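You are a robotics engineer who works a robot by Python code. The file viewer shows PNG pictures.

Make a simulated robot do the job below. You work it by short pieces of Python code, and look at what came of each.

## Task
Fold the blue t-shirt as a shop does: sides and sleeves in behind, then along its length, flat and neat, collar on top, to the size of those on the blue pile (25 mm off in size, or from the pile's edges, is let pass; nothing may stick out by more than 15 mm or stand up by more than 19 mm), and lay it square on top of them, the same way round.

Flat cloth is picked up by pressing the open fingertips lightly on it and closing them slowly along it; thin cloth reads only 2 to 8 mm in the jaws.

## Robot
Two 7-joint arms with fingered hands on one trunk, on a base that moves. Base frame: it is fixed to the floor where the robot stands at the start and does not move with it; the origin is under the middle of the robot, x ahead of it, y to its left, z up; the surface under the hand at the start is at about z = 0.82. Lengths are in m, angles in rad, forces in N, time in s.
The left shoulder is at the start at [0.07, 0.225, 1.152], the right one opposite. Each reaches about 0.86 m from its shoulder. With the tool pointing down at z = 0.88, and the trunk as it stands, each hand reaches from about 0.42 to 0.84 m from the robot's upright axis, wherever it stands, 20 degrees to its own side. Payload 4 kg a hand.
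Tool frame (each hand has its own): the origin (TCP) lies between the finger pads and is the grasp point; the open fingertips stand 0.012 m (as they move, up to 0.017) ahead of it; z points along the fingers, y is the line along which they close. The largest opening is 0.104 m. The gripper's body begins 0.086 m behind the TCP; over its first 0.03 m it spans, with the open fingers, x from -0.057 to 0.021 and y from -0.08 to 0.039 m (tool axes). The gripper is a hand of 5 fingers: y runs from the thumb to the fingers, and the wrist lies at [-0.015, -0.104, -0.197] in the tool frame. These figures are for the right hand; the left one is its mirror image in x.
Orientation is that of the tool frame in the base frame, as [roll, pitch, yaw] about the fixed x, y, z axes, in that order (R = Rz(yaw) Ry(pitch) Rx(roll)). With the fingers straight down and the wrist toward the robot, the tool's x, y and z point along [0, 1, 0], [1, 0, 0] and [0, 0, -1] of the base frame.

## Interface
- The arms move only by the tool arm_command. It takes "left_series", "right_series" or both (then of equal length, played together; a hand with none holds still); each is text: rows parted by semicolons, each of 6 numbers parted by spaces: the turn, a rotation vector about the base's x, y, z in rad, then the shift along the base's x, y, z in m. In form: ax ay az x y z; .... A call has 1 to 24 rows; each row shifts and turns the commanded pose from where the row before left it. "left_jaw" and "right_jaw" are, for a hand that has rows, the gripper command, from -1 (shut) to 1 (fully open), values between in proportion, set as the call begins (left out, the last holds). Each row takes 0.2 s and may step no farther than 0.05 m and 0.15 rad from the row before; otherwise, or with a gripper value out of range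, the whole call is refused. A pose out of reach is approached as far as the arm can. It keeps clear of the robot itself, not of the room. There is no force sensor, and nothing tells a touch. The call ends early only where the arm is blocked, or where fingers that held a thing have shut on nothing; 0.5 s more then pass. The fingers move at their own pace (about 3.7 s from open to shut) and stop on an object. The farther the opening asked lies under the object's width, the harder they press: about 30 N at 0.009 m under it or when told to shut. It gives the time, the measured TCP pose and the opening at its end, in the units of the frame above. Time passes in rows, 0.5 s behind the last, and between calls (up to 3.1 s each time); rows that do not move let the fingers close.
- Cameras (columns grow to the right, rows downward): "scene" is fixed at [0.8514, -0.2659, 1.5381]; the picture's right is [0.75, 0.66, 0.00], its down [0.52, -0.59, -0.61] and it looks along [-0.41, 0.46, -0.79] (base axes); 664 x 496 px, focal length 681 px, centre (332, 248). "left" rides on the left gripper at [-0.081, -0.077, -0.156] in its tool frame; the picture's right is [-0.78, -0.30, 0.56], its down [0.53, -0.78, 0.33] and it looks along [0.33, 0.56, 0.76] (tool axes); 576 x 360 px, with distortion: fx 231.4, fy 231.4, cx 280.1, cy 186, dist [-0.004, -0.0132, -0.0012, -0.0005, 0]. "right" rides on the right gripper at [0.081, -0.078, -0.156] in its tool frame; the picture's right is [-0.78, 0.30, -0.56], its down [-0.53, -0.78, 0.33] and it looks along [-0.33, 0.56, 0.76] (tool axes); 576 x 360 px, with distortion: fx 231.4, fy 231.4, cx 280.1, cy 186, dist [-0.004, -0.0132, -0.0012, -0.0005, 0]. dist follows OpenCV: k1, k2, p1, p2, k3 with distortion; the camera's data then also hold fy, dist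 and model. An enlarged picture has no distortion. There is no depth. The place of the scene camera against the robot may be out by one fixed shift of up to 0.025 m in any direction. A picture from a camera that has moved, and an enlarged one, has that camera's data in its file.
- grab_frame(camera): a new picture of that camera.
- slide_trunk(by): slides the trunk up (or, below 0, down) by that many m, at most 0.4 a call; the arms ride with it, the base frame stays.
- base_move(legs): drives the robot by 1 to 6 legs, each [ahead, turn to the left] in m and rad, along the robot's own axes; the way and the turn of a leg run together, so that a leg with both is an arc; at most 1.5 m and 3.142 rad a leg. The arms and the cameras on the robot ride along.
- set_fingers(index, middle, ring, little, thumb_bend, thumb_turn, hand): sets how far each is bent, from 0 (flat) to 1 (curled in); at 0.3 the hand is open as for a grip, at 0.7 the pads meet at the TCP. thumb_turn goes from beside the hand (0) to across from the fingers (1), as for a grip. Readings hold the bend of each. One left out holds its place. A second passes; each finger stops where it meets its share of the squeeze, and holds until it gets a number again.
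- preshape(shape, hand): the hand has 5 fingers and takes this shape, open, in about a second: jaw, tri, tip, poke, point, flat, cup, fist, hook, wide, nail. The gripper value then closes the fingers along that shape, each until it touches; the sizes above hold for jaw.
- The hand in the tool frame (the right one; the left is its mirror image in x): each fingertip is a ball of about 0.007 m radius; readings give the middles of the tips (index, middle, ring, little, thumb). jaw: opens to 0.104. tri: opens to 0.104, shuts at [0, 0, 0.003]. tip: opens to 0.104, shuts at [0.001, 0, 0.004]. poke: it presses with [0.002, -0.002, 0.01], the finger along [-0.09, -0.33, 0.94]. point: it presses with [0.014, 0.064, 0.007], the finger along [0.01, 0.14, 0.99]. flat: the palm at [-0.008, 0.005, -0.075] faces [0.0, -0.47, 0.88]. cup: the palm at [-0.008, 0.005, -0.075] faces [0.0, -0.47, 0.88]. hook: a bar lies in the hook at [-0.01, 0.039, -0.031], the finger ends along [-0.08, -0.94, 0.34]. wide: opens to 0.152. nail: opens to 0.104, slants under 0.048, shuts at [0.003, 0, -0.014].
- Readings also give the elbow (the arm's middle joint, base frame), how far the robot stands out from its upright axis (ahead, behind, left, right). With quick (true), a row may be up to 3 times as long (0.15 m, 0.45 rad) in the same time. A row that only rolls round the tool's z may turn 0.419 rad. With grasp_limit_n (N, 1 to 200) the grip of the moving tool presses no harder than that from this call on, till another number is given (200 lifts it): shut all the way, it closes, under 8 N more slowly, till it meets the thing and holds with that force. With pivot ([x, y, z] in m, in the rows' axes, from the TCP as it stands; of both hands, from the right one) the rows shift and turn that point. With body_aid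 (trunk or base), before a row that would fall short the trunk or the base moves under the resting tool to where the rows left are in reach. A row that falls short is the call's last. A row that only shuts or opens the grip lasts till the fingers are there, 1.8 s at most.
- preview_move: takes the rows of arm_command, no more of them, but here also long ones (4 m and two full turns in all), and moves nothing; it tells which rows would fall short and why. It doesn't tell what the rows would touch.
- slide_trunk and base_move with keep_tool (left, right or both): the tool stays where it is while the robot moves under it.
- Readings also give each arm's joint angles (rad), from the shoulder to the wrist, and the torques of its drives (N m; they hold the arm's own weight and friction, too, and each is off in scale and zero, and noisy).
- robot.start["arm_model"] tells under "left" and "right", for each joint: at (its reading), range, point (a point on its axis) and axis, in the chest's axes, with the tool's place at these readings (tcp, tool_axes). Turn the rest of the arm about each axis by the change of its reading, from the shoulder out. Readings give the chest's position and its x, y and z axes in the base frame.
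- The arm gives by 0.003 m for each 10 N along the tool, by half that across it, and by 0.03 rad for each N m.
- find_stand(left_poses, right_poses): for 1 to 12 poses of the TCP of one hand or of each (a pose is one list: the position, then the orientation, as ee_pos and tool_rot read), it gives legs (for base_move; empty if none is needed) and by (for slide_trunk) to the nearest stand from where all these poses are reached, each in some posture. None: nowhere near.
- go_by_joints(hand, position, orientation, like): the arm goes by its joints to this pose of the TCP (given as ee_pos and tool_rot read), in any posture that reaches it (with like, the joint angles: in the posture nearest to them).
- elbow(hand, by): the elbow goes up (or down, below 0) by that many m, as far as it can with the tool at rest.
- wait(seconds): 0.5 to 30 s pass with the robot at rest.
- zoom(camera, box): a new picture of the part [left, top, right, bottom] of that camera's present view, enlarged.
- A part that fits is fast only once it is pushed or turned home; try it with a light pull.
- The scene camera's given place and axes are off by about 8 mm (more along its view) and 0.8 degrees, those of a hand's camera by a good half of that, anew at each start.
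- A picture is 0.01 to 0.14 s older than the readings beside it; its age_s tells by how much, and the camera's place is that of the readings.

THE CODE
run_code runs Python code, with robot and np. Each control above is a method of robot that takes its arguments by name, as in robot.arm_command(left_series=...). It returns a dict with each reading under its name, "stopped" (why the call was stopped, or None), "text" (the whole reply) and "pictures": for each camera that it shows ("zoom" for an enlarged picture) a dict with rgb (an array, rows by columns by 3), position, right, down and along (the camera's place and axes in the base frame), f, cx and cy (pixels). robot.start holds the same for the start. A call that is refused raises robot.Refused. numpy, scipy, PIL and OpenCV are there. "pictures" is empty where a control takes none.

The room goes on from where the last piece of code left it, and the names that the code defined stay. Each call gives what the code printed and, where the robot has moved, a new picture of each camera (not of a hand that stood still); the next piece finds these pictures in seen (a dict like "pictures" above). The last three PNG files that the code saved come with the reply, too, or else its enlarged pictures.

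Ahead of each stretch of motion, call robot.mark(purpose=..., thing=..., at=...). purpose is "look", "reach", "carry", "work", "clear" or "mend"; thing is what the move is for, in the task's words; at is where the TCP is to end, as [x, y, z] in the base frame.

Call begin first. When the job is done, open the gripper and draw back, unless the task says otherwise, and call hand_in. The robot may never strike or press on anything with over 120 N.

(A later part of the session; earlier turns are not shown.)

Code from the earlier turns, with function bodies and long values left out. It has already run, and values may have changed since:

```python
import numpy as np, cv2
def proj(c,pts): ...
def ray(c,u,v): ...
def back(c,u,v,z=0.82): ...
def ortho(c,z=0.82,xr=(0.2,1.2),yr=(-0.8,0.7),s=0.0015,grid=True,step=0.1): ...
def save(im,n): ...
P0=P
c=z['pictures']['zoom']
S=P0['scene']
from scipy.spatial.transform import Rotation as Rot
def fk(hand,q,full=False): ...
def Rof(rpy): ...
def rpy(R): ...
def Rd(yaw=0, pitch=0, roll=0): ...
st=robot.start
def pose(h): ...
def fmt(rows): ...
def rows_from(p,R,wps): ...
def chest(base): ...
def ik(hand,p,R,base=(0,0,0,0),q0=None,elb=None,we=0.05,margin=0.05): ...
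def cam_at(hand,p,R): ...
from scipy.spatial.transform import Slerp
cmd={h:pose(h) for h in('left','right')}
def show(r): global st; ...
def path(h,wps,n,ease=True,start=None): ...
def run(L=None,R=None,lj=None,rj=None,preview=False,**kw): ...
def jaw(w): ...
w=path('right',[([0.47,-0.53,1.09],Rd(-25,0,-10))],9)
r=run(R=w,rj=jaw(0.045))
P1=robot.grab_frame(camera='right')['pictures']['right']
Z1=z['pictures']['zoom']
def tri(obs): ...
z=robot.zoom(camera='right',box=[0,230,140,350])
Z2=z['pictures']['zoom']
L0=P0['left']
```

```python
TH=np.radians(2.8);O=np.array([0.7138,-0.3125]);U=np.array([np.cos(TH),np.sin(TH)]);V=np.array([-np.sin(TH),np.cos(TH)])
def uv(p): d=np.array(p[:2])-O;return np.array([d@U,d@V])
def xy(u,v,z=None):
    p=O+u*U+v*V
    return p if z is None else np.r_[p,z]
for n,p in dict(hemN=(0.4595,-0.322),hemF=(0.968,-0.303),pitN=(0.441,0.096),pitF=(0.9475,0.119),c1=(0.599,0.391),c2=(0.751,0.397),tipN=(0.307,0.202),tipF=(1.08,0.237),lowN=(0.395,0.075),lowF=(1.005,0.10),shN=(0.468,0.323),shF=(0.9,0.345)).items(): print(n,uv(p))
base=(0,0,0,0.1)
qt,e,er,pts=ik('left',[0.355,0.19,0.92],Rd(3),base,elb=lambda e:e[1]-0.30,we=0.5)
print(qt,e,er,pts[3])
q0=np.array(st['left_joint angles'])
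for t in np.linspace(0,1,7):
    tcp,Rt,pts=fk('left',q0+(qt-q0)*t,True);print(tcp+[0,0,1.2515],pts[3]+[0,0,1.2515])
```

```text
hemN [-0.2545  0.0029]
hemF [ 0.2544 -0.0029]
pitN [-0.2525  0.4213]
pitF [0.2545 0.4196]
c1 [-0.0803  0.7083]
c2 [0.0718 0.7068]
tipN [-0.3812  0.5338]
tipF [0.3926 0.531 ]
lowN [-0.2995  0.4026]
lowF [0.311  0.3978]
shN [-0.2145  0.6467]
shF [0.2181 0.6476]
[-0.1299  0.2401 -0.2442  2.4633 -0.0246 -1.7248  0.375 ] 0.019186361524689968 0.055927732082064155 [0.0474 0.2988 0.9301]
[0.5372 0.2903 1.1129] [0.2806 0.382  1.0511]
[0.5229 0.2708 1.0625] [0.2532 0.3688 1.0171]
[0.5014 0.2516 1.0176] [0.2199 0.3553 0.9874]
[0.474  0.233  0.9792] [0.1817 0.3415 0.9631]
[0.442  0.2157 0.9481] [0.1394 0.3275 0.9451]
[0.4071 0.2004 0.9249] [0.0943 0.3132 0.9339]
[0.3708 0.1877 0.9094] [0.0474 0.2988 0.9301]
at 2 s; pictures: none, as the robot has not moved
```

```python
YAW=2.8
gL=xy(-0.334,0.518);gR=xy(-0.221,0.032);print(gL,gR)
base=(0,0,0,0.14)
q=None
for p,R in [([*gL,0.89],Rd(YAW)),([*gL,0.833],Rd(YAW)),(xy(-0.23,0.518,0.93),Rd(YAW)),(xy(-0.1375,0.518,1.0),Rd(YAW)),(xy(-0.03,0.518,0.93),Rd(YAW,10)),(xy(0.05,0.518,0.84),Rd(YAW,15))]:
    q,e,er,pts=ik('left',p,R,base,q0=q,elb=lambda e:e[1]-0.30,we=0.5);print(np.array(p),q.round(2),round(e,4),pts[3])
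qt=ik('left',[*gL,0.89],Rd(YAW),base,elb=lambda e:e[1]-0.30,we=0.5)[0]
robot.mark(purpose='reach',thing='near sleeve of the blue t-shirt',at=[*gL,0.89])
r=robot.slide_trunk(by=0.14,keep_tool='right');cmd['left']=(cmd['left'][0]+[0,0,0.14],cmd['left'][1]);show(r)
r=robot.go_by_joints(hand='left',position=[*gL,0.89],orientation=list(rpy(Rd(YAW))),like=list(qt));cmd['left']=(np.array([*gL,0.89]),Rd(YAW));show(r)
```

```text
[0.3549 0.1886] [ 0.4915 -0.2913]
[0.3549 0.1886 0.89  ] [-0.36  0.24 -0.23  2.39 -0.1  -1.38  0.39] 0.0 [-0.0248  0.3001  0.9839]
[0.3549 0.1886 0.833 ] [-0.41  0.24 -0.24  2.23 -0.13 -1.17  0.42] 0.0 [-0.0408  0.3     0.9892]
[0.4588 0.1936 0.93  ] [ 0.04  0.24 -0.22  2.19  0.04 -1.56  0.36] 0.0 [0.103  0.3    0.9713]
[0.5512 0.1982 1.    ] [ 0.42  0.24 -0.24  1.97  0.15 -1.69  0.35] 0.0 [0.219  0.3    1.0063]
[0.6585 0.2034 0.93  ] [ 0.49  0.25 -0.33  1.54  0.09 -1.16  0.39] 0.0 [0.2369 0.3    1.0164]
[0.7384 0.2073 0.84  ] [ 0.71  0.27 -0.66  0.92  0.1  -0.63  0.65] 0.0 [0.2924 0.2998 1.0589]
t 5.0 stopped None
left [0.5374 0.2901 1.1521] cmd err [-0.0002  0.     -0.0006] rot [-3.138, 0.002, 1.574] w 0.1036 elb [0.281, 0.382, 1.09]
   q [0.744, 0.501, -0.087, 2.012, 0.564, -2.011, 0.311] tq [17.76, 3.81, 2.44, 0.93, -0.13, 0.71, 0.01]
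right [ 0.4698 -0.5302  1.0894] cmd err [-0.0002 -0.0002 -0.0006] rot [3.142, 0.178, 1.138] w 0.0446 elb [0.085, -0.555, 1.289]
   q [1.815, 1.585, -1.826, 1.936, 0.972, -1.23, 0.831] tq [8.47, -3.22, 7.49, 0.72, -0.64, 0.19, -0.1]
base [-0.003, -0.0016, 0.001] chest [0.0001, -0.0001, 1.2905] out [0.61, 0.27, 0.45, 0.62]
t 7.6 stopped None
left [0.3546 0.188  0.8905] cmd err [-0.0003 -0.0006  0.0005] rot [3.142, -0.002, 1.621] w 0.1036 elb [-0.026, 0.297, 0.984]
   q [-0.361, 0.236, -0.23, 2.389, -0.105, -1.377, 0.379] tq [1.94, 2.14, 0.06, 5.12, -0.24, 0.8, 0.03]
right [ 0.4699 -0.5302  1.0902] cmd err [-0.0001 -0.0002  0.0002] rot [3.142, 0.178, 1.138] w 0.0446 elb [0.085, -0.555, 1.29]
   q [1.813, 1.585, -1.826, 1.936, 0.972, -1.23, 0.831] tq [7.16, -3.1, 7.17, 0.75, -0.69, 0.32, -0.03]
base [-0.003, -0.0016, 0.001] chest [0.0, -0.0003, 1.2916] out [0.53, 0.27, 0.36, 0.62]
at 8 s; pictures: scene, left
```

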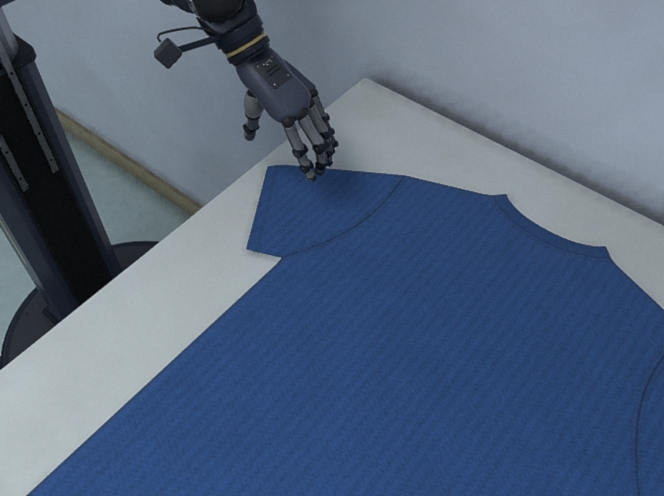

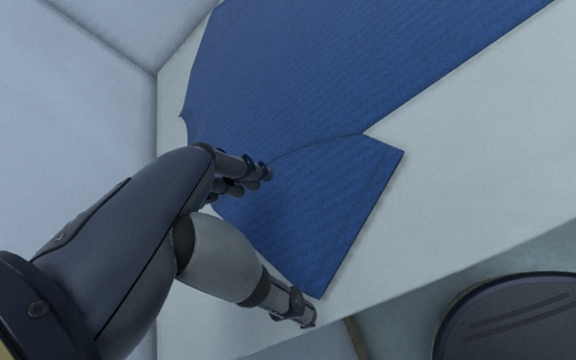

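```python
L1=seen['left']
za=robot.zoom(camera='left',box=[290,110,430,200])['pictures']['zoom'];save(za['rgb'],'z1.png')
zb=robot.zoom(camera='left',box=[270,250,446,360])['pictures']['zoom'];save(zb['rgb'],'z2.png')
save(ortho(L1,0.822,(0.25,0.65),(-0.05,0.45),0.0005,step=0.05),'o1.png')
print(tri([(L1,(403,151)),(S,(247,249))]))
print(tri([(L1,(362,133)),(S,(282,257))]))
print(tri([(L1,(319,299)),(S,(267,166))]))
print(tri([(L1,(179,116)),(L0,(285,246))]))
print(tri([(L1,(179,116)),(L0,(285,246)),(S,(505,194))]))
```

```text
(array([0.3976, 0.0738, 0.8229]), [array([-0.5,  0. ]), array([-0.4,  0.1])])
(array([0.4416, 0.0954, 0.8225]), [array([-0.3,  0. ]), array([-0.3,  0.1])])
(array([0.3037, 0.2071, 0.8171]), [array([ 1.9, -0.2]), array([ 0.9, -0.9])])
(array([0.5703, 0.3148, 0.9145]), [array([-15.6,  12. ]), array([ 16.1, -16. ])])
(array([0.6052, 0.3377, 0.8821]), [array([-5.4, 16.2]), array([  6. , -25.6]), array([-7.8, -8.2])])
at 8 s; pictures: z1.png, z2.png, o1.png
```

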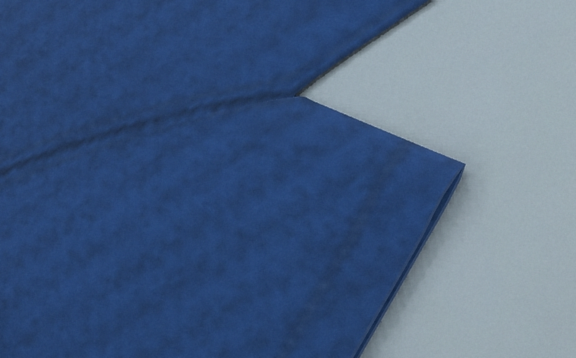

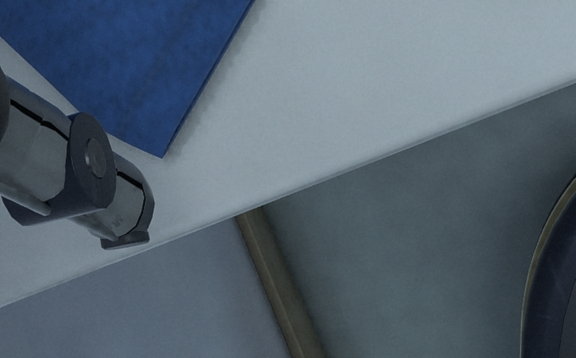

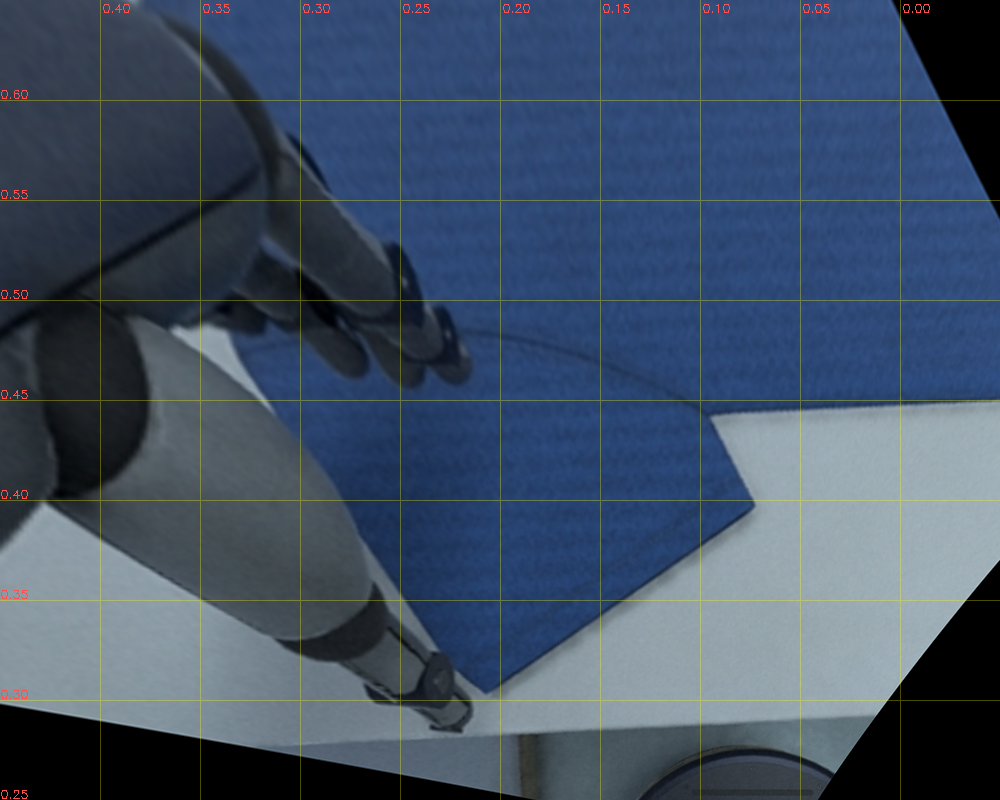

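```python
wl=path('left',[([*gL,0.838],Rd(YAW))],12)
wr=path('right',[([0.486,-0.335,0.94],Rd(-4,0,-2)),([*gR,0.838],Rd(YAW))],12)
run(wl,wr,preview=True)
robot.mark(purpose='reach',thing='near sleeve and near hem corner of the blue t-shirt',at=[*gR,0.838])
r=run(wl,wr,lj=jaw(0.045))
print(r['left_fingertips'],r['right_fingertips'])
```

```text
every row is in reach
left fingertips at the last pose, as now bent (base frame): [[0.413, 0.185, 0.835], [0.413, 0.202, 0.834], [0.413, 0.219, 0.838], [0.41, 0.234, 0.857], [0.296, 0.186, 0.836]]
right fingertips at the last pose, as now bent (base frame): [[0.52, -0.284, 0.834], [0.521, -0.301, 0.834], [0.523, -0.317, 0.838], [0.525, -0.333, 0.85], [0.461, -0.293, 0.835]]
t 10.6 stopped None
left [0.3552 0.1885 0.8381] cmd err [ 0.0003 -0.0001  0.0001] rot [-3.14, -0.003, 1.62] w 0.0452 elb [-0.04, 0.297, 0.988]
   q [-0.408, 0.234, -0.236, 2.244, -0.131, -1.19, 0.407] tq [1.13, 2.0, 0.33, 5.67, -0.32, 0.8, -0.09]
right [ 0.4911 -0.2911  0.838 ] cmd err [-0.0004  0.0002  0.    ] rot [3.14, 0.002, 1.621] w 0.0449 elb [0.232, -0.505, 1.222]
   q [1.213, 1.065, -1.979, 1.852, 0.302, -0.705, 1.501] tq [11.72, 3.63, 5.63, 2.46, -0.61, -0.09, -0.01]
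base [-0.003, -0.0016, 0.001] chest [0.0, -0.0001, 1.2914] out [0.56, 0.27, 0.36, 0.58]
[[-0.0062, 0.0289, 0.0036], [0.0109, 0.0301, 0.0038], [0.0267, 0.0301, -0.0001], [0.0433, 0.0319, -0.0118], [0.0001, -0.0298, 0.0032]] [[0.0062, 0.0287, 0.0042], [-0.0105, 0.0296, 0.0041], [-0.0272, 0.0317, 0.0006], [-0.0424, 0.0322, -0.0126], [-0.0006, -0.0303, 0.0032]]
at 11 s; pictures: scene, right, left
```

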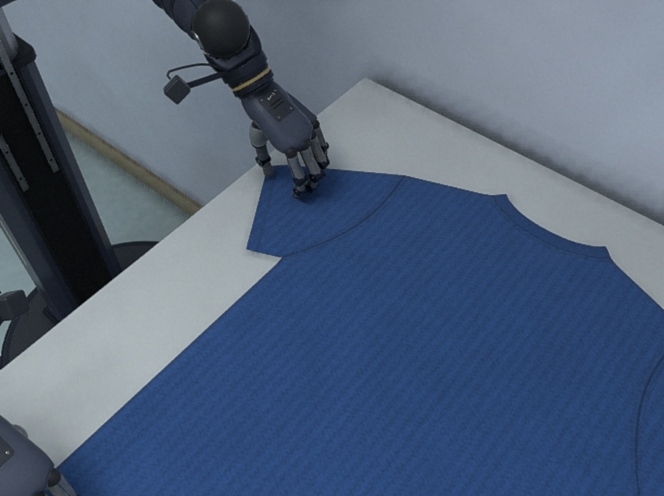

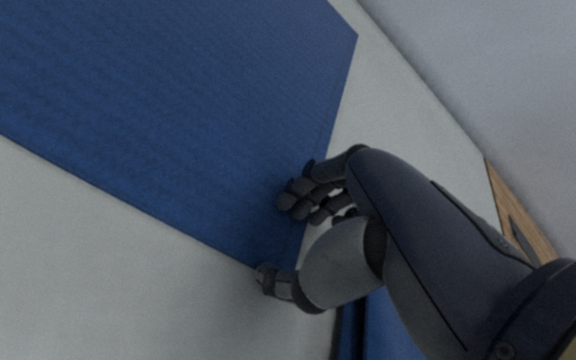

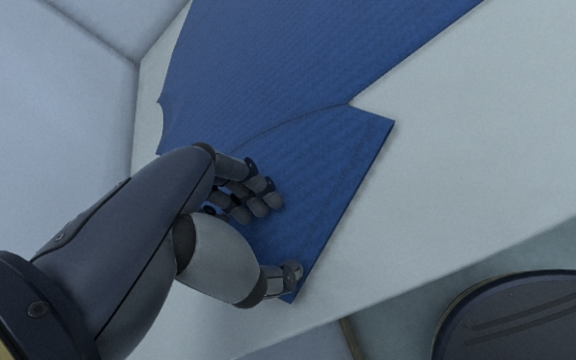

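```python
def jac(hand,q):
    t0,Ra=fk(hand,q);J=np.zeros((6,7))
    for i in range(7):
        d=np.zeros(7);d[i]=1e-5;t,Rb=fk(hand,np.array(q)+d)
        J[:3,i]=(t-t0)/1e-5;J[3:,i]=Rot.from_matrix(Rb@Ra.T).as_rotvec()/1e-5
    return J
def force(hand,ref,r):
    J=jac(hand,r[hand+'_joint angles']);dt=np.array(r[hand+'_joint torques'])-np.array(ref[hand+'_joint torques'])
    W=np.array([1,1,1.5,1.5,5,5,5.])
    return -np.linalg.lstsq(J[:3].T*W[:,None],dt*W,rcond=None)[0]
def zoomtips(h,name,box=None):
    b=box or ([200,140,400,320] if h=='right' else [180,140,380,320])
    c=robot.zoom(camera=h,box=b)['pictures']['zoom'];save(c['rgb'],name);return c
ref=st
robot.mark(purpose='reach',thing='near sleeve and near hem corner of the blue t-shirt',at=[*gR,0.831])
r=run(path('left',[([*gL,0.831],Rd(YAW))],2),path('right',[([*gR,0.831],Rd(YAW))],2))
for h in('left','right'):print(h,force(h,ref,r),r[h+'_fingertips'])
zoomtips('left','z1.png');zoomtips('right','z2.png')
```

```text
t 11.4 stopped None
left [0.3554 0.1884 0.8326] cmd err [ 0.0005 -0.0002  0.0016] rot [3.14, -0.002, 1.62] w 0.0455 elb [-0.041, 0.297, 0.989]
   q [-0.412, 0.232, -0.237, 2.225, -0.136, -1.169, 0.41] tq [-1.29, 1.78, 0.01, 3.73, -0.11, 0.34, -0.01]
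right [ 0.4917 -0.291   0.8331] cmd err [0.0002 0.0003 0.0021] rot [3.135, 0.002, 1.621] w 0.0446 elb [0.233, -0.503, 1.219]
   q [1.194, 1.056, -1.972, 1.838, 0.279, -0.7, 1.517] tq [9.62, 3.69, 4.75, 2.33, -0.4, -0.08, -0.02]
base [-0.003, -0.0016, 0.001] chest [-0.0007, -0.0001, 1.2916] out [0.56, 0.27, 0.36, 0.58]
left [0.3561 0.4427 4.8448] [[-0.0062, 0.0289, 0.0036], [0.0109, 0.0301, 0.0038], [0.0267, 0.0301, -0.0001], [0.0433, 0.0319, -0.0118], [0.0001, -0.0298, 0.0032]]
right [ 0.1832 -0.2521  3.3185] [[0.0062, 0.0287, 0.0042], [-0.0105, 0.0296, 0.0041], [-0.0272, 0.0294, -0.0001], [-0.0424, 0.0322, -0.0126], [-0.0006, -0.0303, 0.0032]]
at 11 s; pictures: scene, right, left, z1.png, z2.png
```

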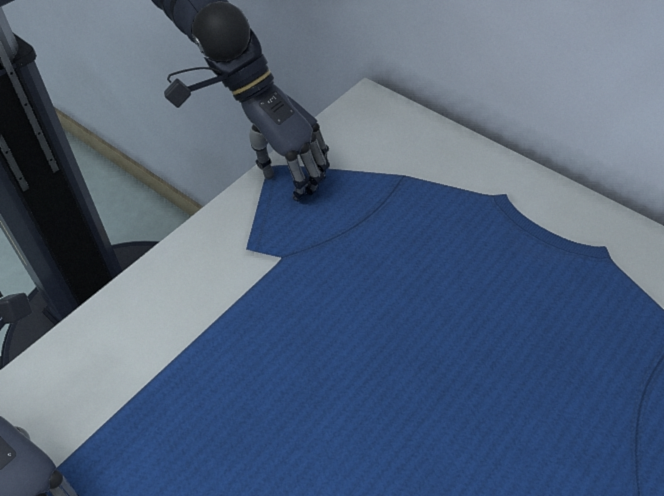

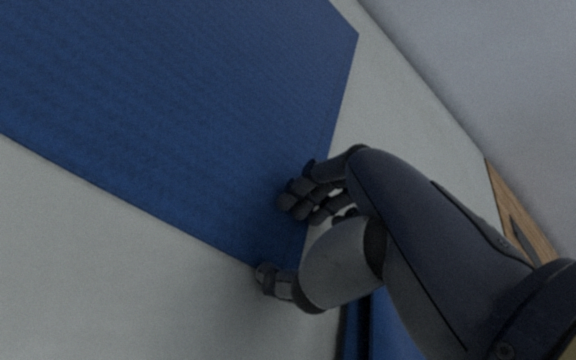

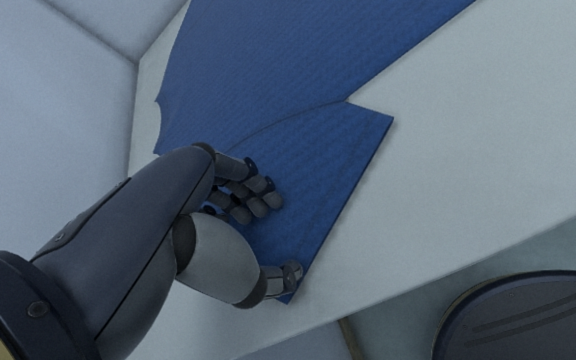

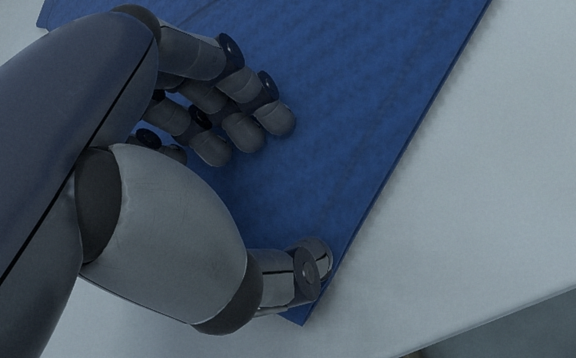

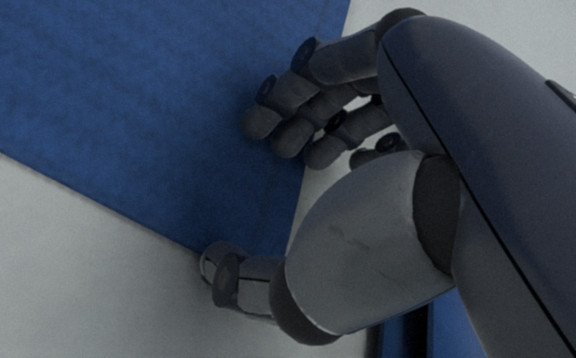

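```python
def pinch_rows(h,shift,n=7,hold=3,dz=-0.0005,R=None):
    p,Ra=cmd[h];Rb=Ra if R is None else R
    sl=Slerp([0,1],Rot.from_matrix([Ra,Rb]))
    w=[(p+np.r_[np.array(shift)*(i+1)/n,dz*min(1,(i+1)/2)],sl(min(1,(i+1)/2)).as_matrix()) for i in range(n)]
    return w+[w[-1]]*hold
robot.mark(purpose='reach',thing='near sleeve and near hem corner of the blue t-shirt',at=[*(gR+U*0.016),0.8305])
r=run(pinch_rows('left',U*0.016,R=Rd(YAW,-0.8)),pinch_rows('right',U*0.016,R=Rd(YAW,-0.8)),lj=-1,rj=-1)
for h in('left','right'):print(h,force(h,ref,r),r[h+'_fingertips'])
zoomtips('left','z1.png');zoomtips('right','z2.png')
save(robot.zoom(camera='scene',box=[230,120,390,270])['pictures']['zoom']['rgb'],'z3.png')
```

```text
t 13.9 stopped None
left [0.3707 0.1892 0.8331] cmd err [-0.0002 -0.0001  0.0026] rot [-3.131, 0.0, 1.621] w 0.0 elb [-0.023, 0.295, 0.982]
   q [-0.351, 0.229, -0.232, 2.194, -0.105, -1.203, 0.396] tq [0.19, 2.16, 0.18, 3.88, -0.01, 0.32, -0.01]
right [ 0.5083 -0.2896  0.8342] cmd err [0.0008 0.001  0.0037] rot [-3.135, -0.002, 1.623] w 0.0 elb [0.246, -0.496, 1.223]
   q [1.241, 1.016, -2.004, 1.78, 0.356, -0.668, 1.482] tq [9.27, 3.09, 3.1, 1.32, -0.03, -0.2, -0.09]
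base [-0.003, -0.0016, 0.001] chest [-0.0009, 0.0004, 1.2916] out [0.55, 0.27, 0.36, 0.57]
left [0.2182 0.5448 4.3707] [[-0.0066, 0.0026, 0.004], [0.0074, 0.0029, 0.0048], [0.027, 0.0, 0.0011], [0.0432, 0.0021, -0.012], [0.0002, -0.0082, 0.0043]]
right [-0.8571 -0.203   8.4023] [[0.0058, 0.0043, 0.0058], [-0.011, 0.0031, 0.0057], [-0.0276, 0.0, 0.0002], [-0.0431, 0.0019, -0.012], [0.0007, -0.0089, 0.0046]]
at 14 s; pictures: scene, right, left, z1.png, z2.png, z3.png
```

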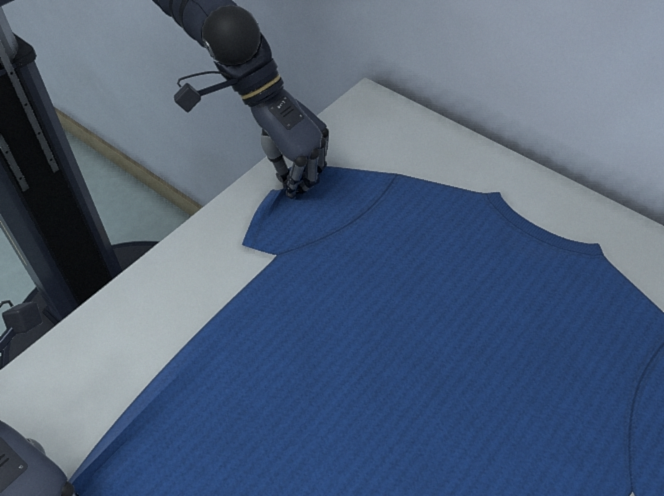

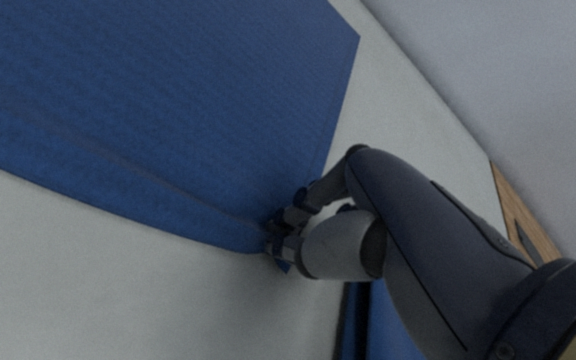

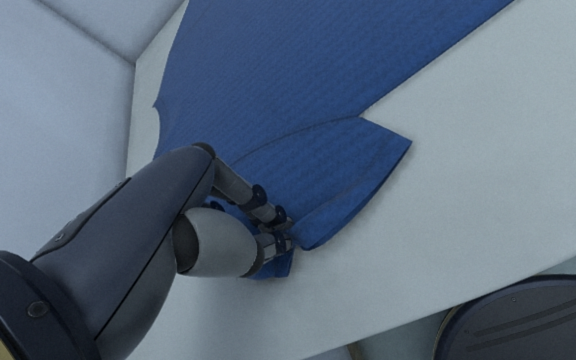

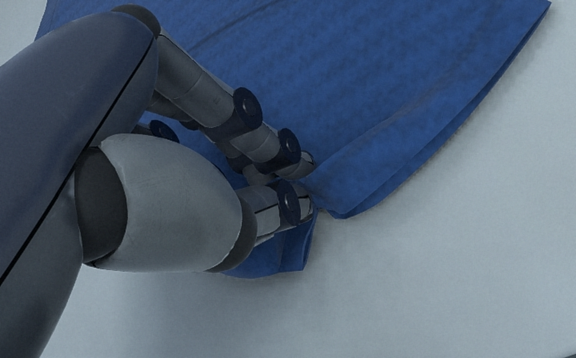

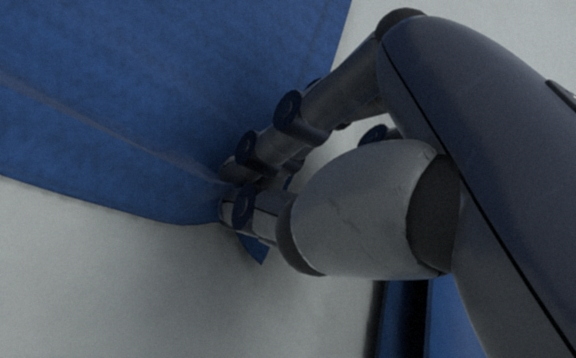

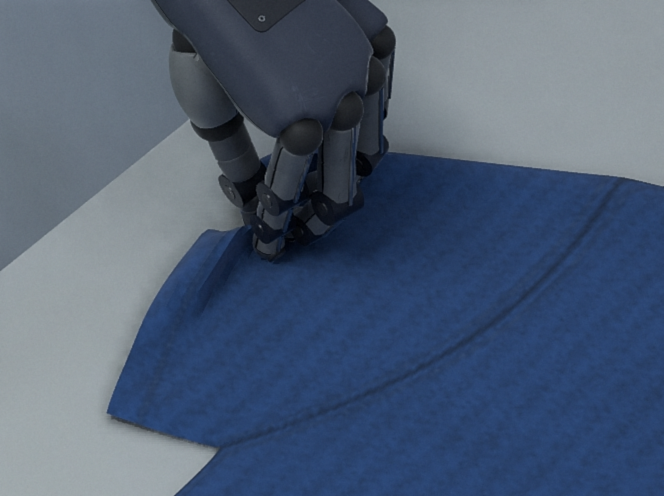

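```python
S1=seen['scene']
print('collar',uv(back(S1,499,192,0.822)),uv(back(S1,599,244,0.822)),'was',uv(back(S,505,194,0.822)),uv(back(S,606,246,0.822)))
print('far hem',uv(back(seen['right'],360,37,0.822)))
pL=xy(-0.285,0.520,0.895);pR=xy(-0.192,0.030,0.868)
robot.mark(purpose='work',thing='near side and sleeve of the blue t-shirt',at=list(pL))
r=run(path('left',[(xy(-0.313,0.519,0.852),Rd(YAW)),(pL,Rd(YAW))],6),path('right',[(xy(-0.203,0.031,0.845),Rd(YAW)),(pR,Rd(YAW))],6))
zoomtips('left','z1.png');zoomtips('right','z2.png')
```

```text
collar [-0.0884  0.7022] [0.0639 0.7038] was [-0.0798  0.7042] [0.0727 0.7065]
far hem [ 0.2567 -0.0044]
t 16.2 stopped None
left [0.4038 0.1929 0.8952] cmd err [ 0.0001 -0.0001  0.0002] rot [-3.142, 0.002, 1.621] w 0.0 elb [0.027, 0.294, 0.971]
   q [-0.194, 0.223, -0.208, 2.281, -0.035, -1.429, 0.351] tq [5.04, 1.73, 0.54, 4.98, -0.26, 0.77, 0.0]
right [ 0.5205 -0.2922  0.8683] cmd err [-0.0001 -0.0003  0.0003] rot [3.14, -0.002, 1.621] w 0.0 elb [0.242, -0.502, 1.239]
   q [1.321, 1.051, -1.995, 1.827, 0.459, -0.695, 1.393] tq [12.65, 3.03, 5.97, 1.98, -0.53, -0.11, -0.09]
base [-0.003, -0.0016, 0.001] chest [0.0003, -0.0001, 1.2916] out [0.57, 0.27, 0.36, 0.58]
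at 16 s; pictures: scene, right, left, z1.png, z2.png
```

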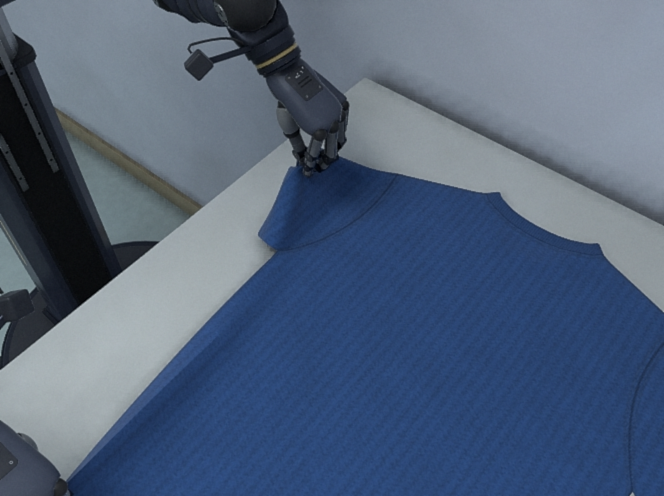

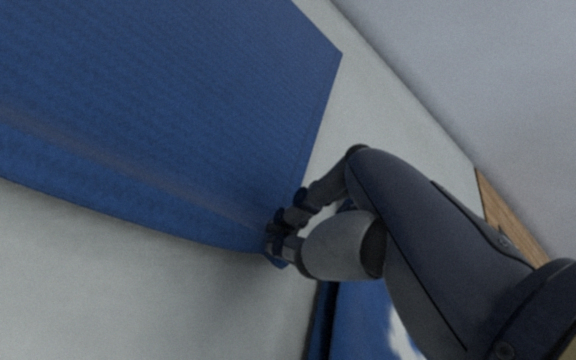

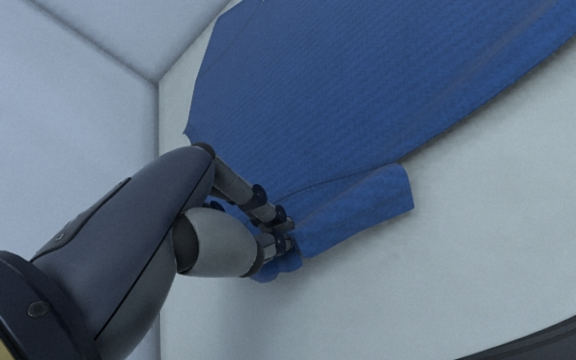

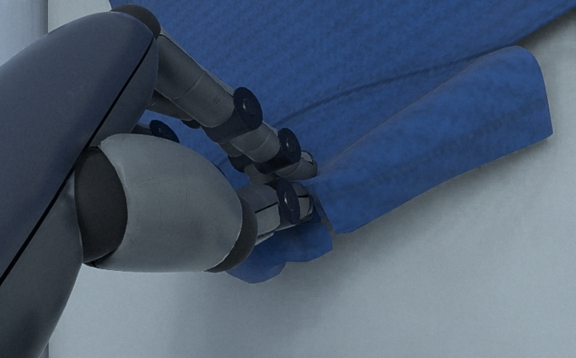

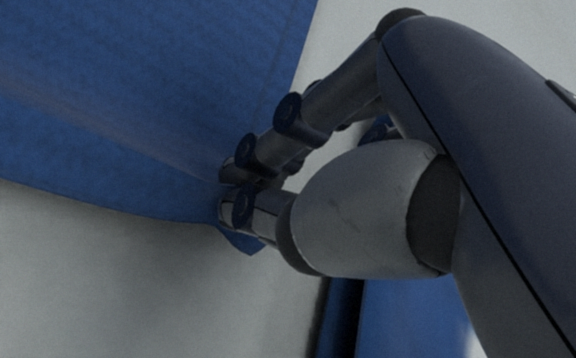

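```python
pL=xy(-0.105,0.522,0.992);pR=xy(-0.128,0.026,0.890)
robot.mark(purpose='work',thing='near side and sleeve of the blue t-shirt',at=list(pL))
r=run(path('left',[(xy(-0.225,0.522,0.955),Rd(YAW)),(xy(-0.155,0.522,0.995),Rd(YAW)),(pL,Rd(YAW,3))],9),path('right',[(xy(-0.170,0.027,0.884),Rd(YAW)),(xy(-0.146,0.026,0.892),Rd(YAW)),(pR,Rd(YAW))],9))
```

```text
t 18.7 stopped None
left [0.5833 0.2041 0.9917] cmd err [-0.0001  0.0004 -0.0003] rot [3.091, 0.004, 1.619] w 0.0 elb [0.2249, 0.293, 1.008]
   q [0.438, 0.22, -0.216, 1.868, 0.124, -1.574, 0.307] tq [15.69, 2.5, 2.1, 4.32, -0.34, 0.98, 0.03]
right [ 0.5843 -0.2925  0.8904] cmd err [-0.0004  0.0003  0.0004] rot [3.14, -0.002, 1.623] w 0.0 elb [0.278, -0.479, 1.254]
   q [1.433, 0.934, -2.03, 1.637, 0.696, -0.625, 1.237] tq [14.11, 1.97, 6.37, 0.95, -0.58, 0.02, -0.02]
base [-0.003, -0.0016, 0.001] chest [-0.0001, 0.0001, 1.2916] out [0.63, 0.27, 0.36, 0.56]
at 19 s; pictures: scene, right, left
```

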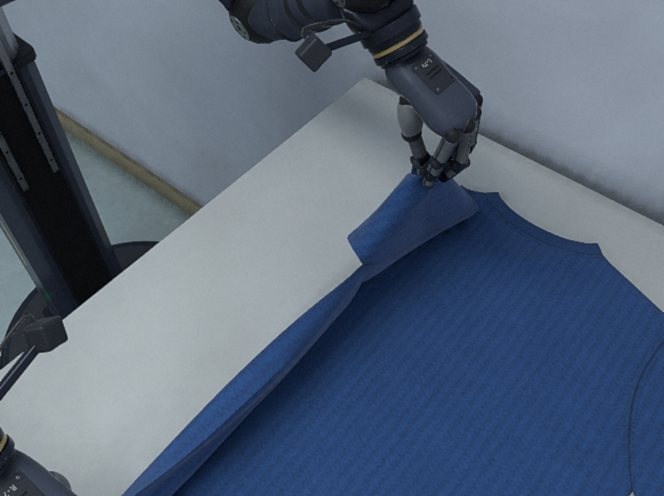

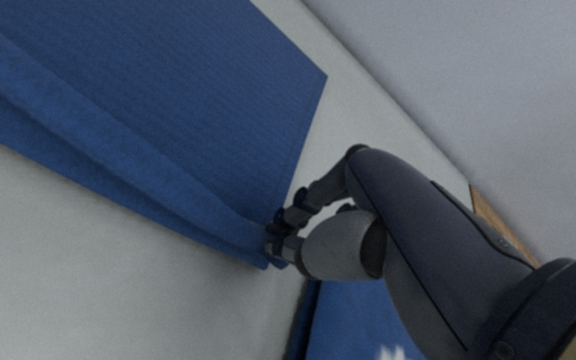

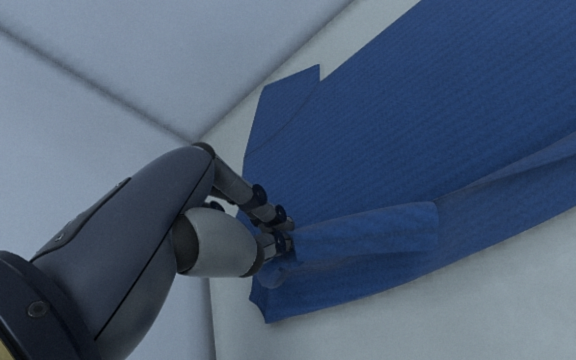

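```python
pL=xy(0.027,0.521,0.846);pR=xy(-0.082,0.028,0.845)
wl=path('left',[(xy(-0.04,0.522,0.945),Rd(YAW,2)),(xy(0.008,0.522,0.885),Rd(YAW,0)),(pL,Rd(YAW,0))],10)
wr=path('right',[(xy(-0.103,0.026,0.878),Rd(YAW,-5)),(xy(-0.088,0.027,0.861),Rd(YAW,-10)),(pR,Rd(YAW,-15))],10)
pv=run(wl,wr,preview=True)
if 'every row' in pv['text']:
    robot.mark(purpose='work',thing='near side and sleeve of the blue t-shirt',at=list(pL))
    r=run(wl,wr)
    save(ortho(r['pictures']['scene'],0.826,(0.45,1.0),(-0.35,0.45),0.0008,step=0.05),'o1.png')
```

```text
every row is in reach
left fingertips at the last pose, as now bent (base frame): [[0.719, 0.203, 0.842], [0.718, 0.217, 0.842], [0.714, 0.236, 0.845], [0.715, 0.252, 0.858], [0.708, 0.209, 0.842]]
right fingertips at the last pose, as now bent (base frame): [[0.632, -0.282, 0.841], [0.632, -0.296, 0.841], [0.632, -0.317, 0.845], [0.637, -0.331, 0.856], [0.621, -0.288, 0.843]]
t 21.9 stopped None
left [0.7158 0.2092 0.8462] cmd err [0.0005 0.     0.0002] rot [3.142, 0.004, 1.62] w 0.0 elb [0.304, 0.27, 1.063]
   q [0.742, 0.161, -0.38, 0.894, 0.197, -0.942, 0.293] tq [21.38, 2.11, 1.54, 5.37, -0.39, 0.73, 0.0]
right [ 0.6299 -0.2885  0.8453] cmd err [-0.0006  0.      0.0003] rot [-2.88, 0.002, 1.62] w 0.0 elb [0.342, -0.404, 1.236]
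   q [1.403, 0.627, -2.079, 1.11, 1.466, -0.634, 0.607] tq [17.57, 0.7, 4.93, -1.27, -0.23, 0.35, -0.09]
base [-0.003, -0.0016, 0.001] chest [0.0002, -0.0004, 1.2914] out [0.76, 0.27, 0.34, 0.48]
Traceback (most recent call last):
  File "code19", line 9, in <module>
    save(ortho(r['pictures']['scene'],0.826,(0.45,1.0),(-0.35,0.45),0.0008,step=0.05),'o1.png')
               ~~~~~~~~~~~~~^^^^^^^^^
KeyError: 'scene'
at 22 s; pictures: scene, right, left
```

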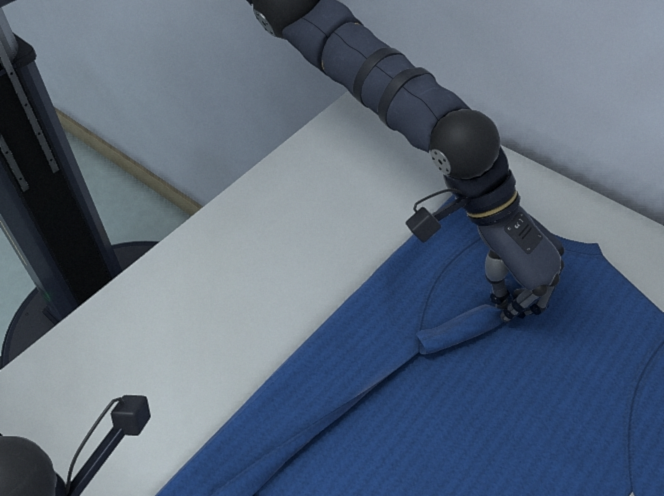

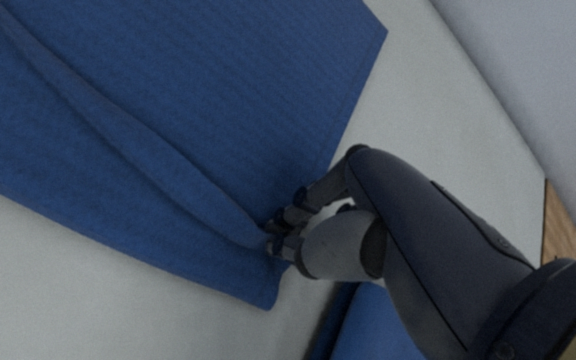

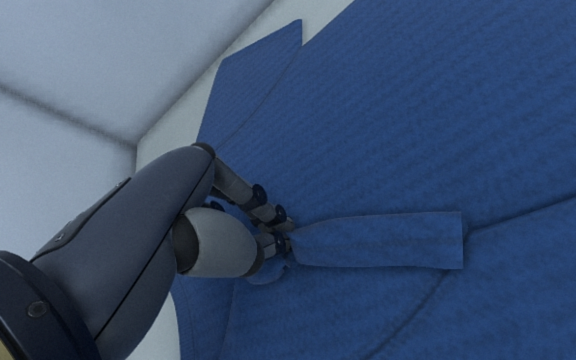

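```python
def orthoS(c,z=0.825,ur=(-0.3,0.45),vr=(-0.08,0.78),s=0.0009,step=0.05,gain=1.5,lines=(-0.1375,0.1375)):
    us=np.arange(ur[1],ur[0],-s);vs=np.arange(vr[1],vr[0],-s)
    A,B=np.meshgrid(us,vs,indexing='ij')
    XY=O+A[...,None]*U+B[...,None]*V
    q=proj(c,np.concatenate([XY,np.full_like(A,z)[...,None]],-1)).astype(np.float32);q=np.nan_to_num(q,nan=-10)
    im=cv2.remap(np.ascontiguousarray(c['rgb']),q[...,0],q[...,1],cv2.INTER_CUBIC)
    im=np.clip(im.astype(float)*gain,0,255).astype(np.uint8);ov=im.copy()
    for x in np.arange(np.ceil(ur[0]/step)*step,ur[1],step):
        r=int(round((ur[1]-x)/s));cv2.line(ov,(0,r),(im.shape[1],r),(255,255,0),1);cv2.putText(im,'%.2f'%x,(0,r-2),0,0.4,(255,40,40),1);cv2.putText(ov,'%.2f'%x,(0,r-2),0,0.4,(255,40,40),1)
    for y in np.arange(np.ceil(vr[0]/step)*step,vr[1],step):
        r=int(round((vr[1]-y)/s));cv2.line(ov,(r,0),(r,im.shape[0]),(255,255,0),1);cv2.putText(im,'%.2f'%y,(r+2,12),0,0.4,(255,40,40),1);cv2.putText(ov,'%.2f'%y,(r+2,12),0,0.4,(255,40,40),1)
    for x in lines:
        r=int(round((ur[1]-x)/s));cv2.line(ov,(0,r),(im.shape[1],r),(255,0,0),2)
    return cv2.addWeighted(ov,0.22,im,0.78,0)
def grab(k): return robot.grab_frame(camera=k)['pictures'][k]
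save(orthoS(seen['scene']),'o1.png');save(orthoS(seen['right']),'o2.png');save(orthoS(seen['left']),'o3.png')
```

```text
at 22 s; pictures: o1.png, o2.png, o3.png
```

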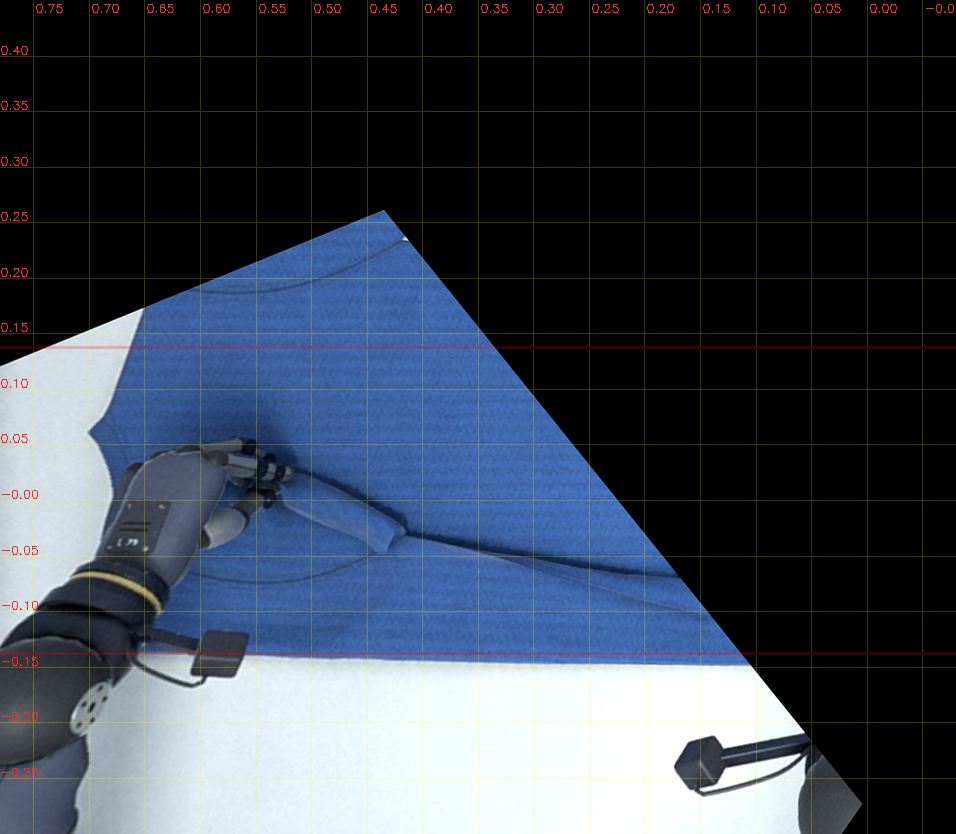

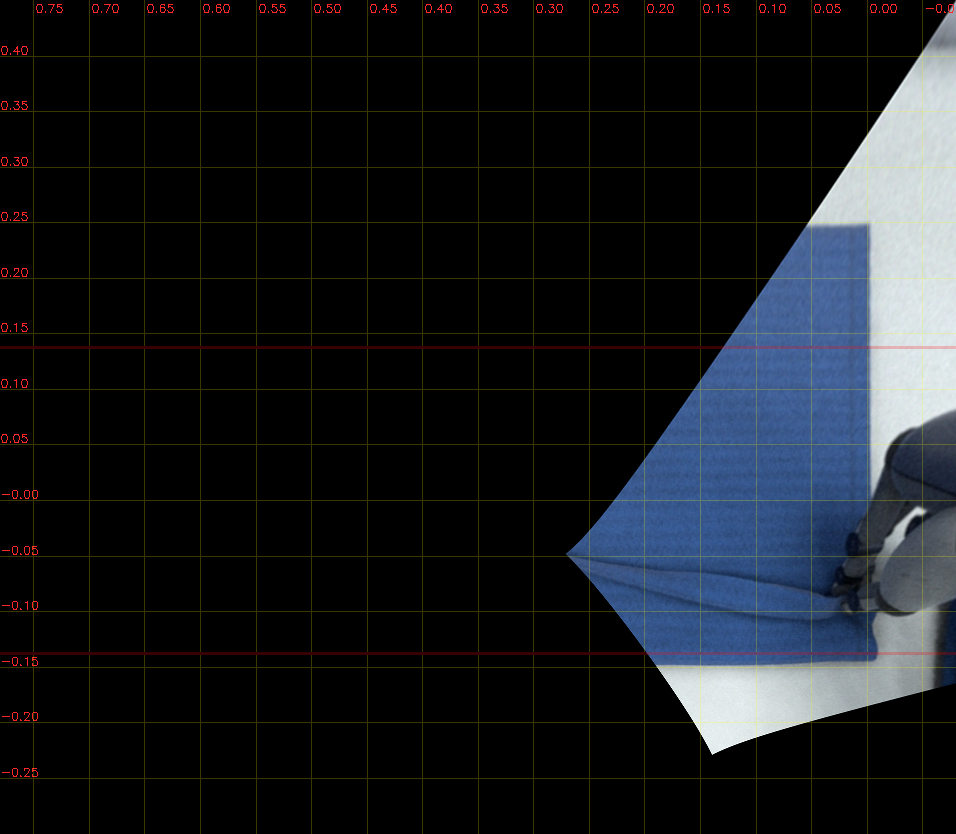

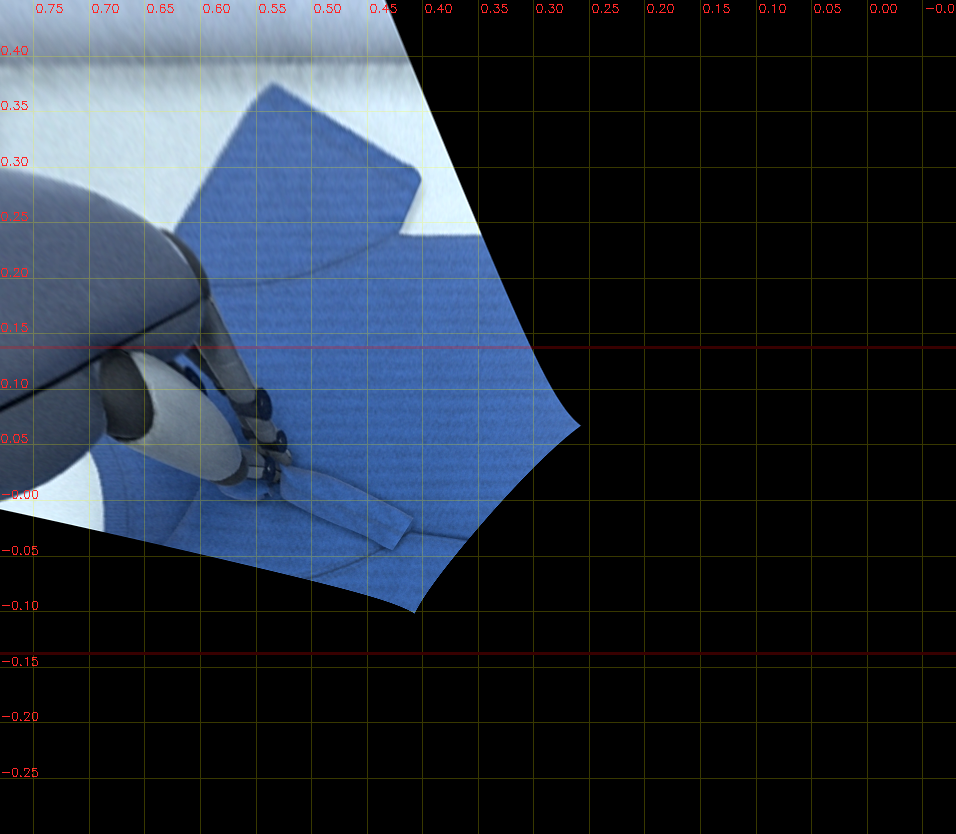

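```python
pL=xy(0.062,0.517,0.842);pR=xy(-0.040,0.028,0.842)
wl=path('left',[(pL,Rd(YAW,0))],8,ease=False)
wr=path('right',[(pR,Rd(YAW,-3))],8,ease=False)
pv=run(wl,wr,preview=True)
robot.mark(purpose='work',thing='near side and sleeve of the blue t-shirt',at=list(pL))
r=run(wl,wr,lj=jaw(0.045),rj=jaw(0.045))
zoomtips('left','z1.png',[180,140,500,340]);zoomtips('right','z2.png',[80,120,400,320])
```

```text
every row is in reach
left fingertips at the last pose, as now bent (base frame): [[0.754, 0.2, 0.838], [0.753, 0.214, 0.838], [0.749, 0.234, 0.841], [0.75, 0.25, 0.854], [0.743, 0.207, 0.838]]
right fingertips at the last pose, as now bent (base frame): [[0.674, -0.279, 0.838], [0.675, -0.293, 0.838], [0.673, -0.314, 0.842], [0.677, -0.329, 0.854], [0.664, -0.286, 0.838]]
t 24.2 stopped None
left [0.7504 0.2061 0.8418] cmd err [-0.0001 -0.0008 -0.0002] rot [3.14, 0.004, 1.62] w 0.0449 elb [0.343, 0.245, 1.106]
   q [0.918, 0.084, -0.38, 0.532, 0.216, -0.777, 0.234] tq [23.84, 1.04, 0.23, 5.44, -0.25, 0.77, 0.03]
right [ 0.672  -0.2863  0.8415] cmd err [-0.0005  0.0002 -0.0005] rot [-3.087, -0.003, 1.625] w 0.0446 elb [0.345, -0.397, 1.227]
   q [1.375, 0.6, -2.108, 1.063, 1.223, -0.426, 0.827] tq [18.0, 1.0, 5.09, -0.99, -0.29, 0.31, -0.03]
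base [-0.003, -0.0016, 0.001] chest [0.0003, -0.0002, 1.2918] out [0.82, 0.27, 0.31, 0.47]
at 24 s; pictures: scene, right, left, z1.png, z2.png
```

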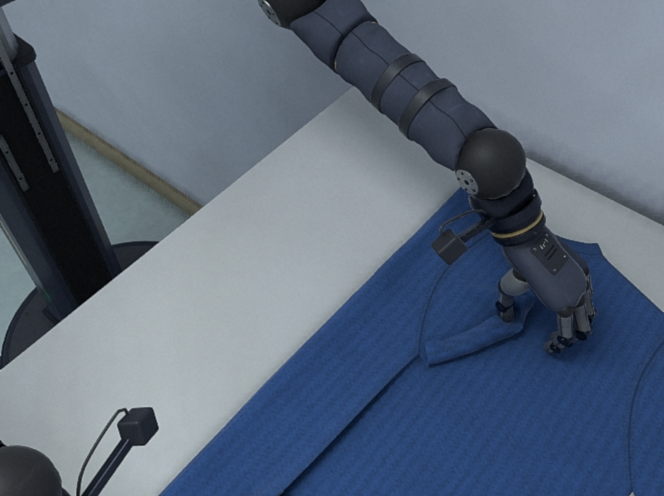

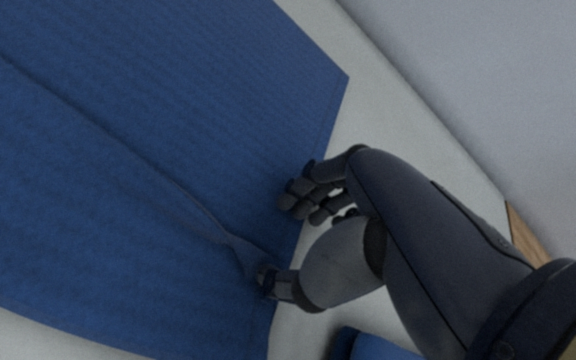

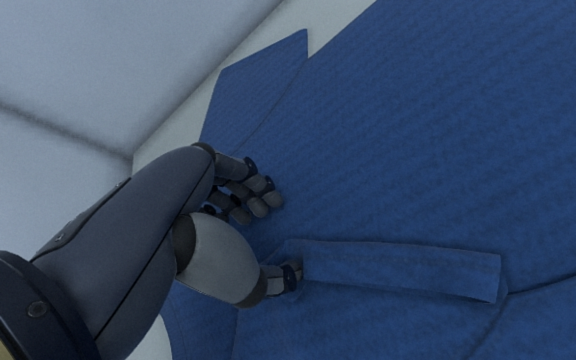

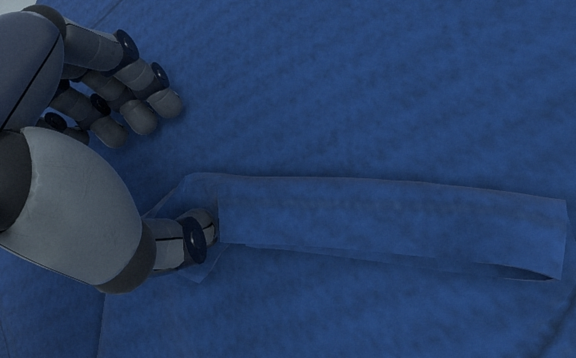

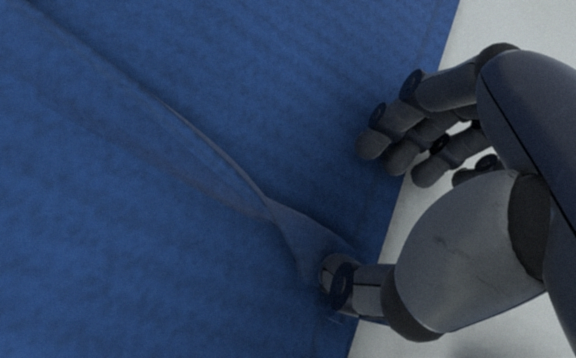

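```python
pL=xy(0.135,0.510,0.91);pR=xy(0.045,0.028,0.91)
wl=path('left',[(xy(0.09,0.514,0.848),Rd(YAW,12)),(xy(0.125,0.511,0.860),Rd(YAW,24)),(pL,Rd(YAW,24))],9)
wr=path('right',[(xy(-0.012,0.028,0.843),Rd(YAW,0)),(xy(0.018,0.028,0.850),Rd(YAW,3)),(pR,Rd(YAW,8))],9)
pv=run(wl,wr,preview=True)
if 'every row' in pv['text']:
    robot.mark(purpose='clear',thing='near side and sleeve of the blue t-shirt',at=list(pL))
    r=run(wl,wr)
    save(orthoS(grab('scene')),'o1.png');save(orthoS(grab('right')),'o2.png');save(orthoS(grab('left')),'o3.png')
```

```text
every row is in reach
left fingertips at the last pose, as now bent (base frame): [[0.853, 0.199, 0.919], [0.852, 0.216, 0.919], [0.85, 0.233, 0.922], [0.846, 0.247, 0.934], [0.797, 0.202, 0.895]]
right fingertips at the last pose, as now bent (base frame): [[0.786, -0.275, 0.91], [0.788, -0.292, 0.91], [0.788, -0.308, 0.914], [0.789, -0.324, 0.926], [0.727, -0.284, 0.903]]
t 26.7 stopped None
left [0.8231 0.203  0.9101] cmd err [-0.0006 -0.0005  0.0001] rot [2.724, 0.002, 1.619] w 0.0449 elb [0.344, 0.244, 1.107]
   q [0.922, 0.08, -0.387, 0.56, -0.045, -0.417, 0.461] tq [25.0, 1.42, 0.62, 4.89, -0.26, 1.21, 0.05]
right [ 0.7563 -0.2819  0.9098] cmd err [-0.0011  0.0004 -0.0002] rot [3.007, -0.002, 1.622] w 0.0446 elb [0.362, -0.371, 1.238]
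   q [1.422, 0.513, -2.058, 0.873, 1.276, -0.351, 0.738] tq [19.85, 1.04, 4.76, -1.51, -0.29, 0.51, -0.03]
base [-0.003, -0.0016, 0.001] chest [0.0001, -0.0002, 1.2908] out [0.87, 0.27, 0.31, 0.44]
at 27 s; pictures: scene, right, left, o1.png, o2.png, o3.png
```

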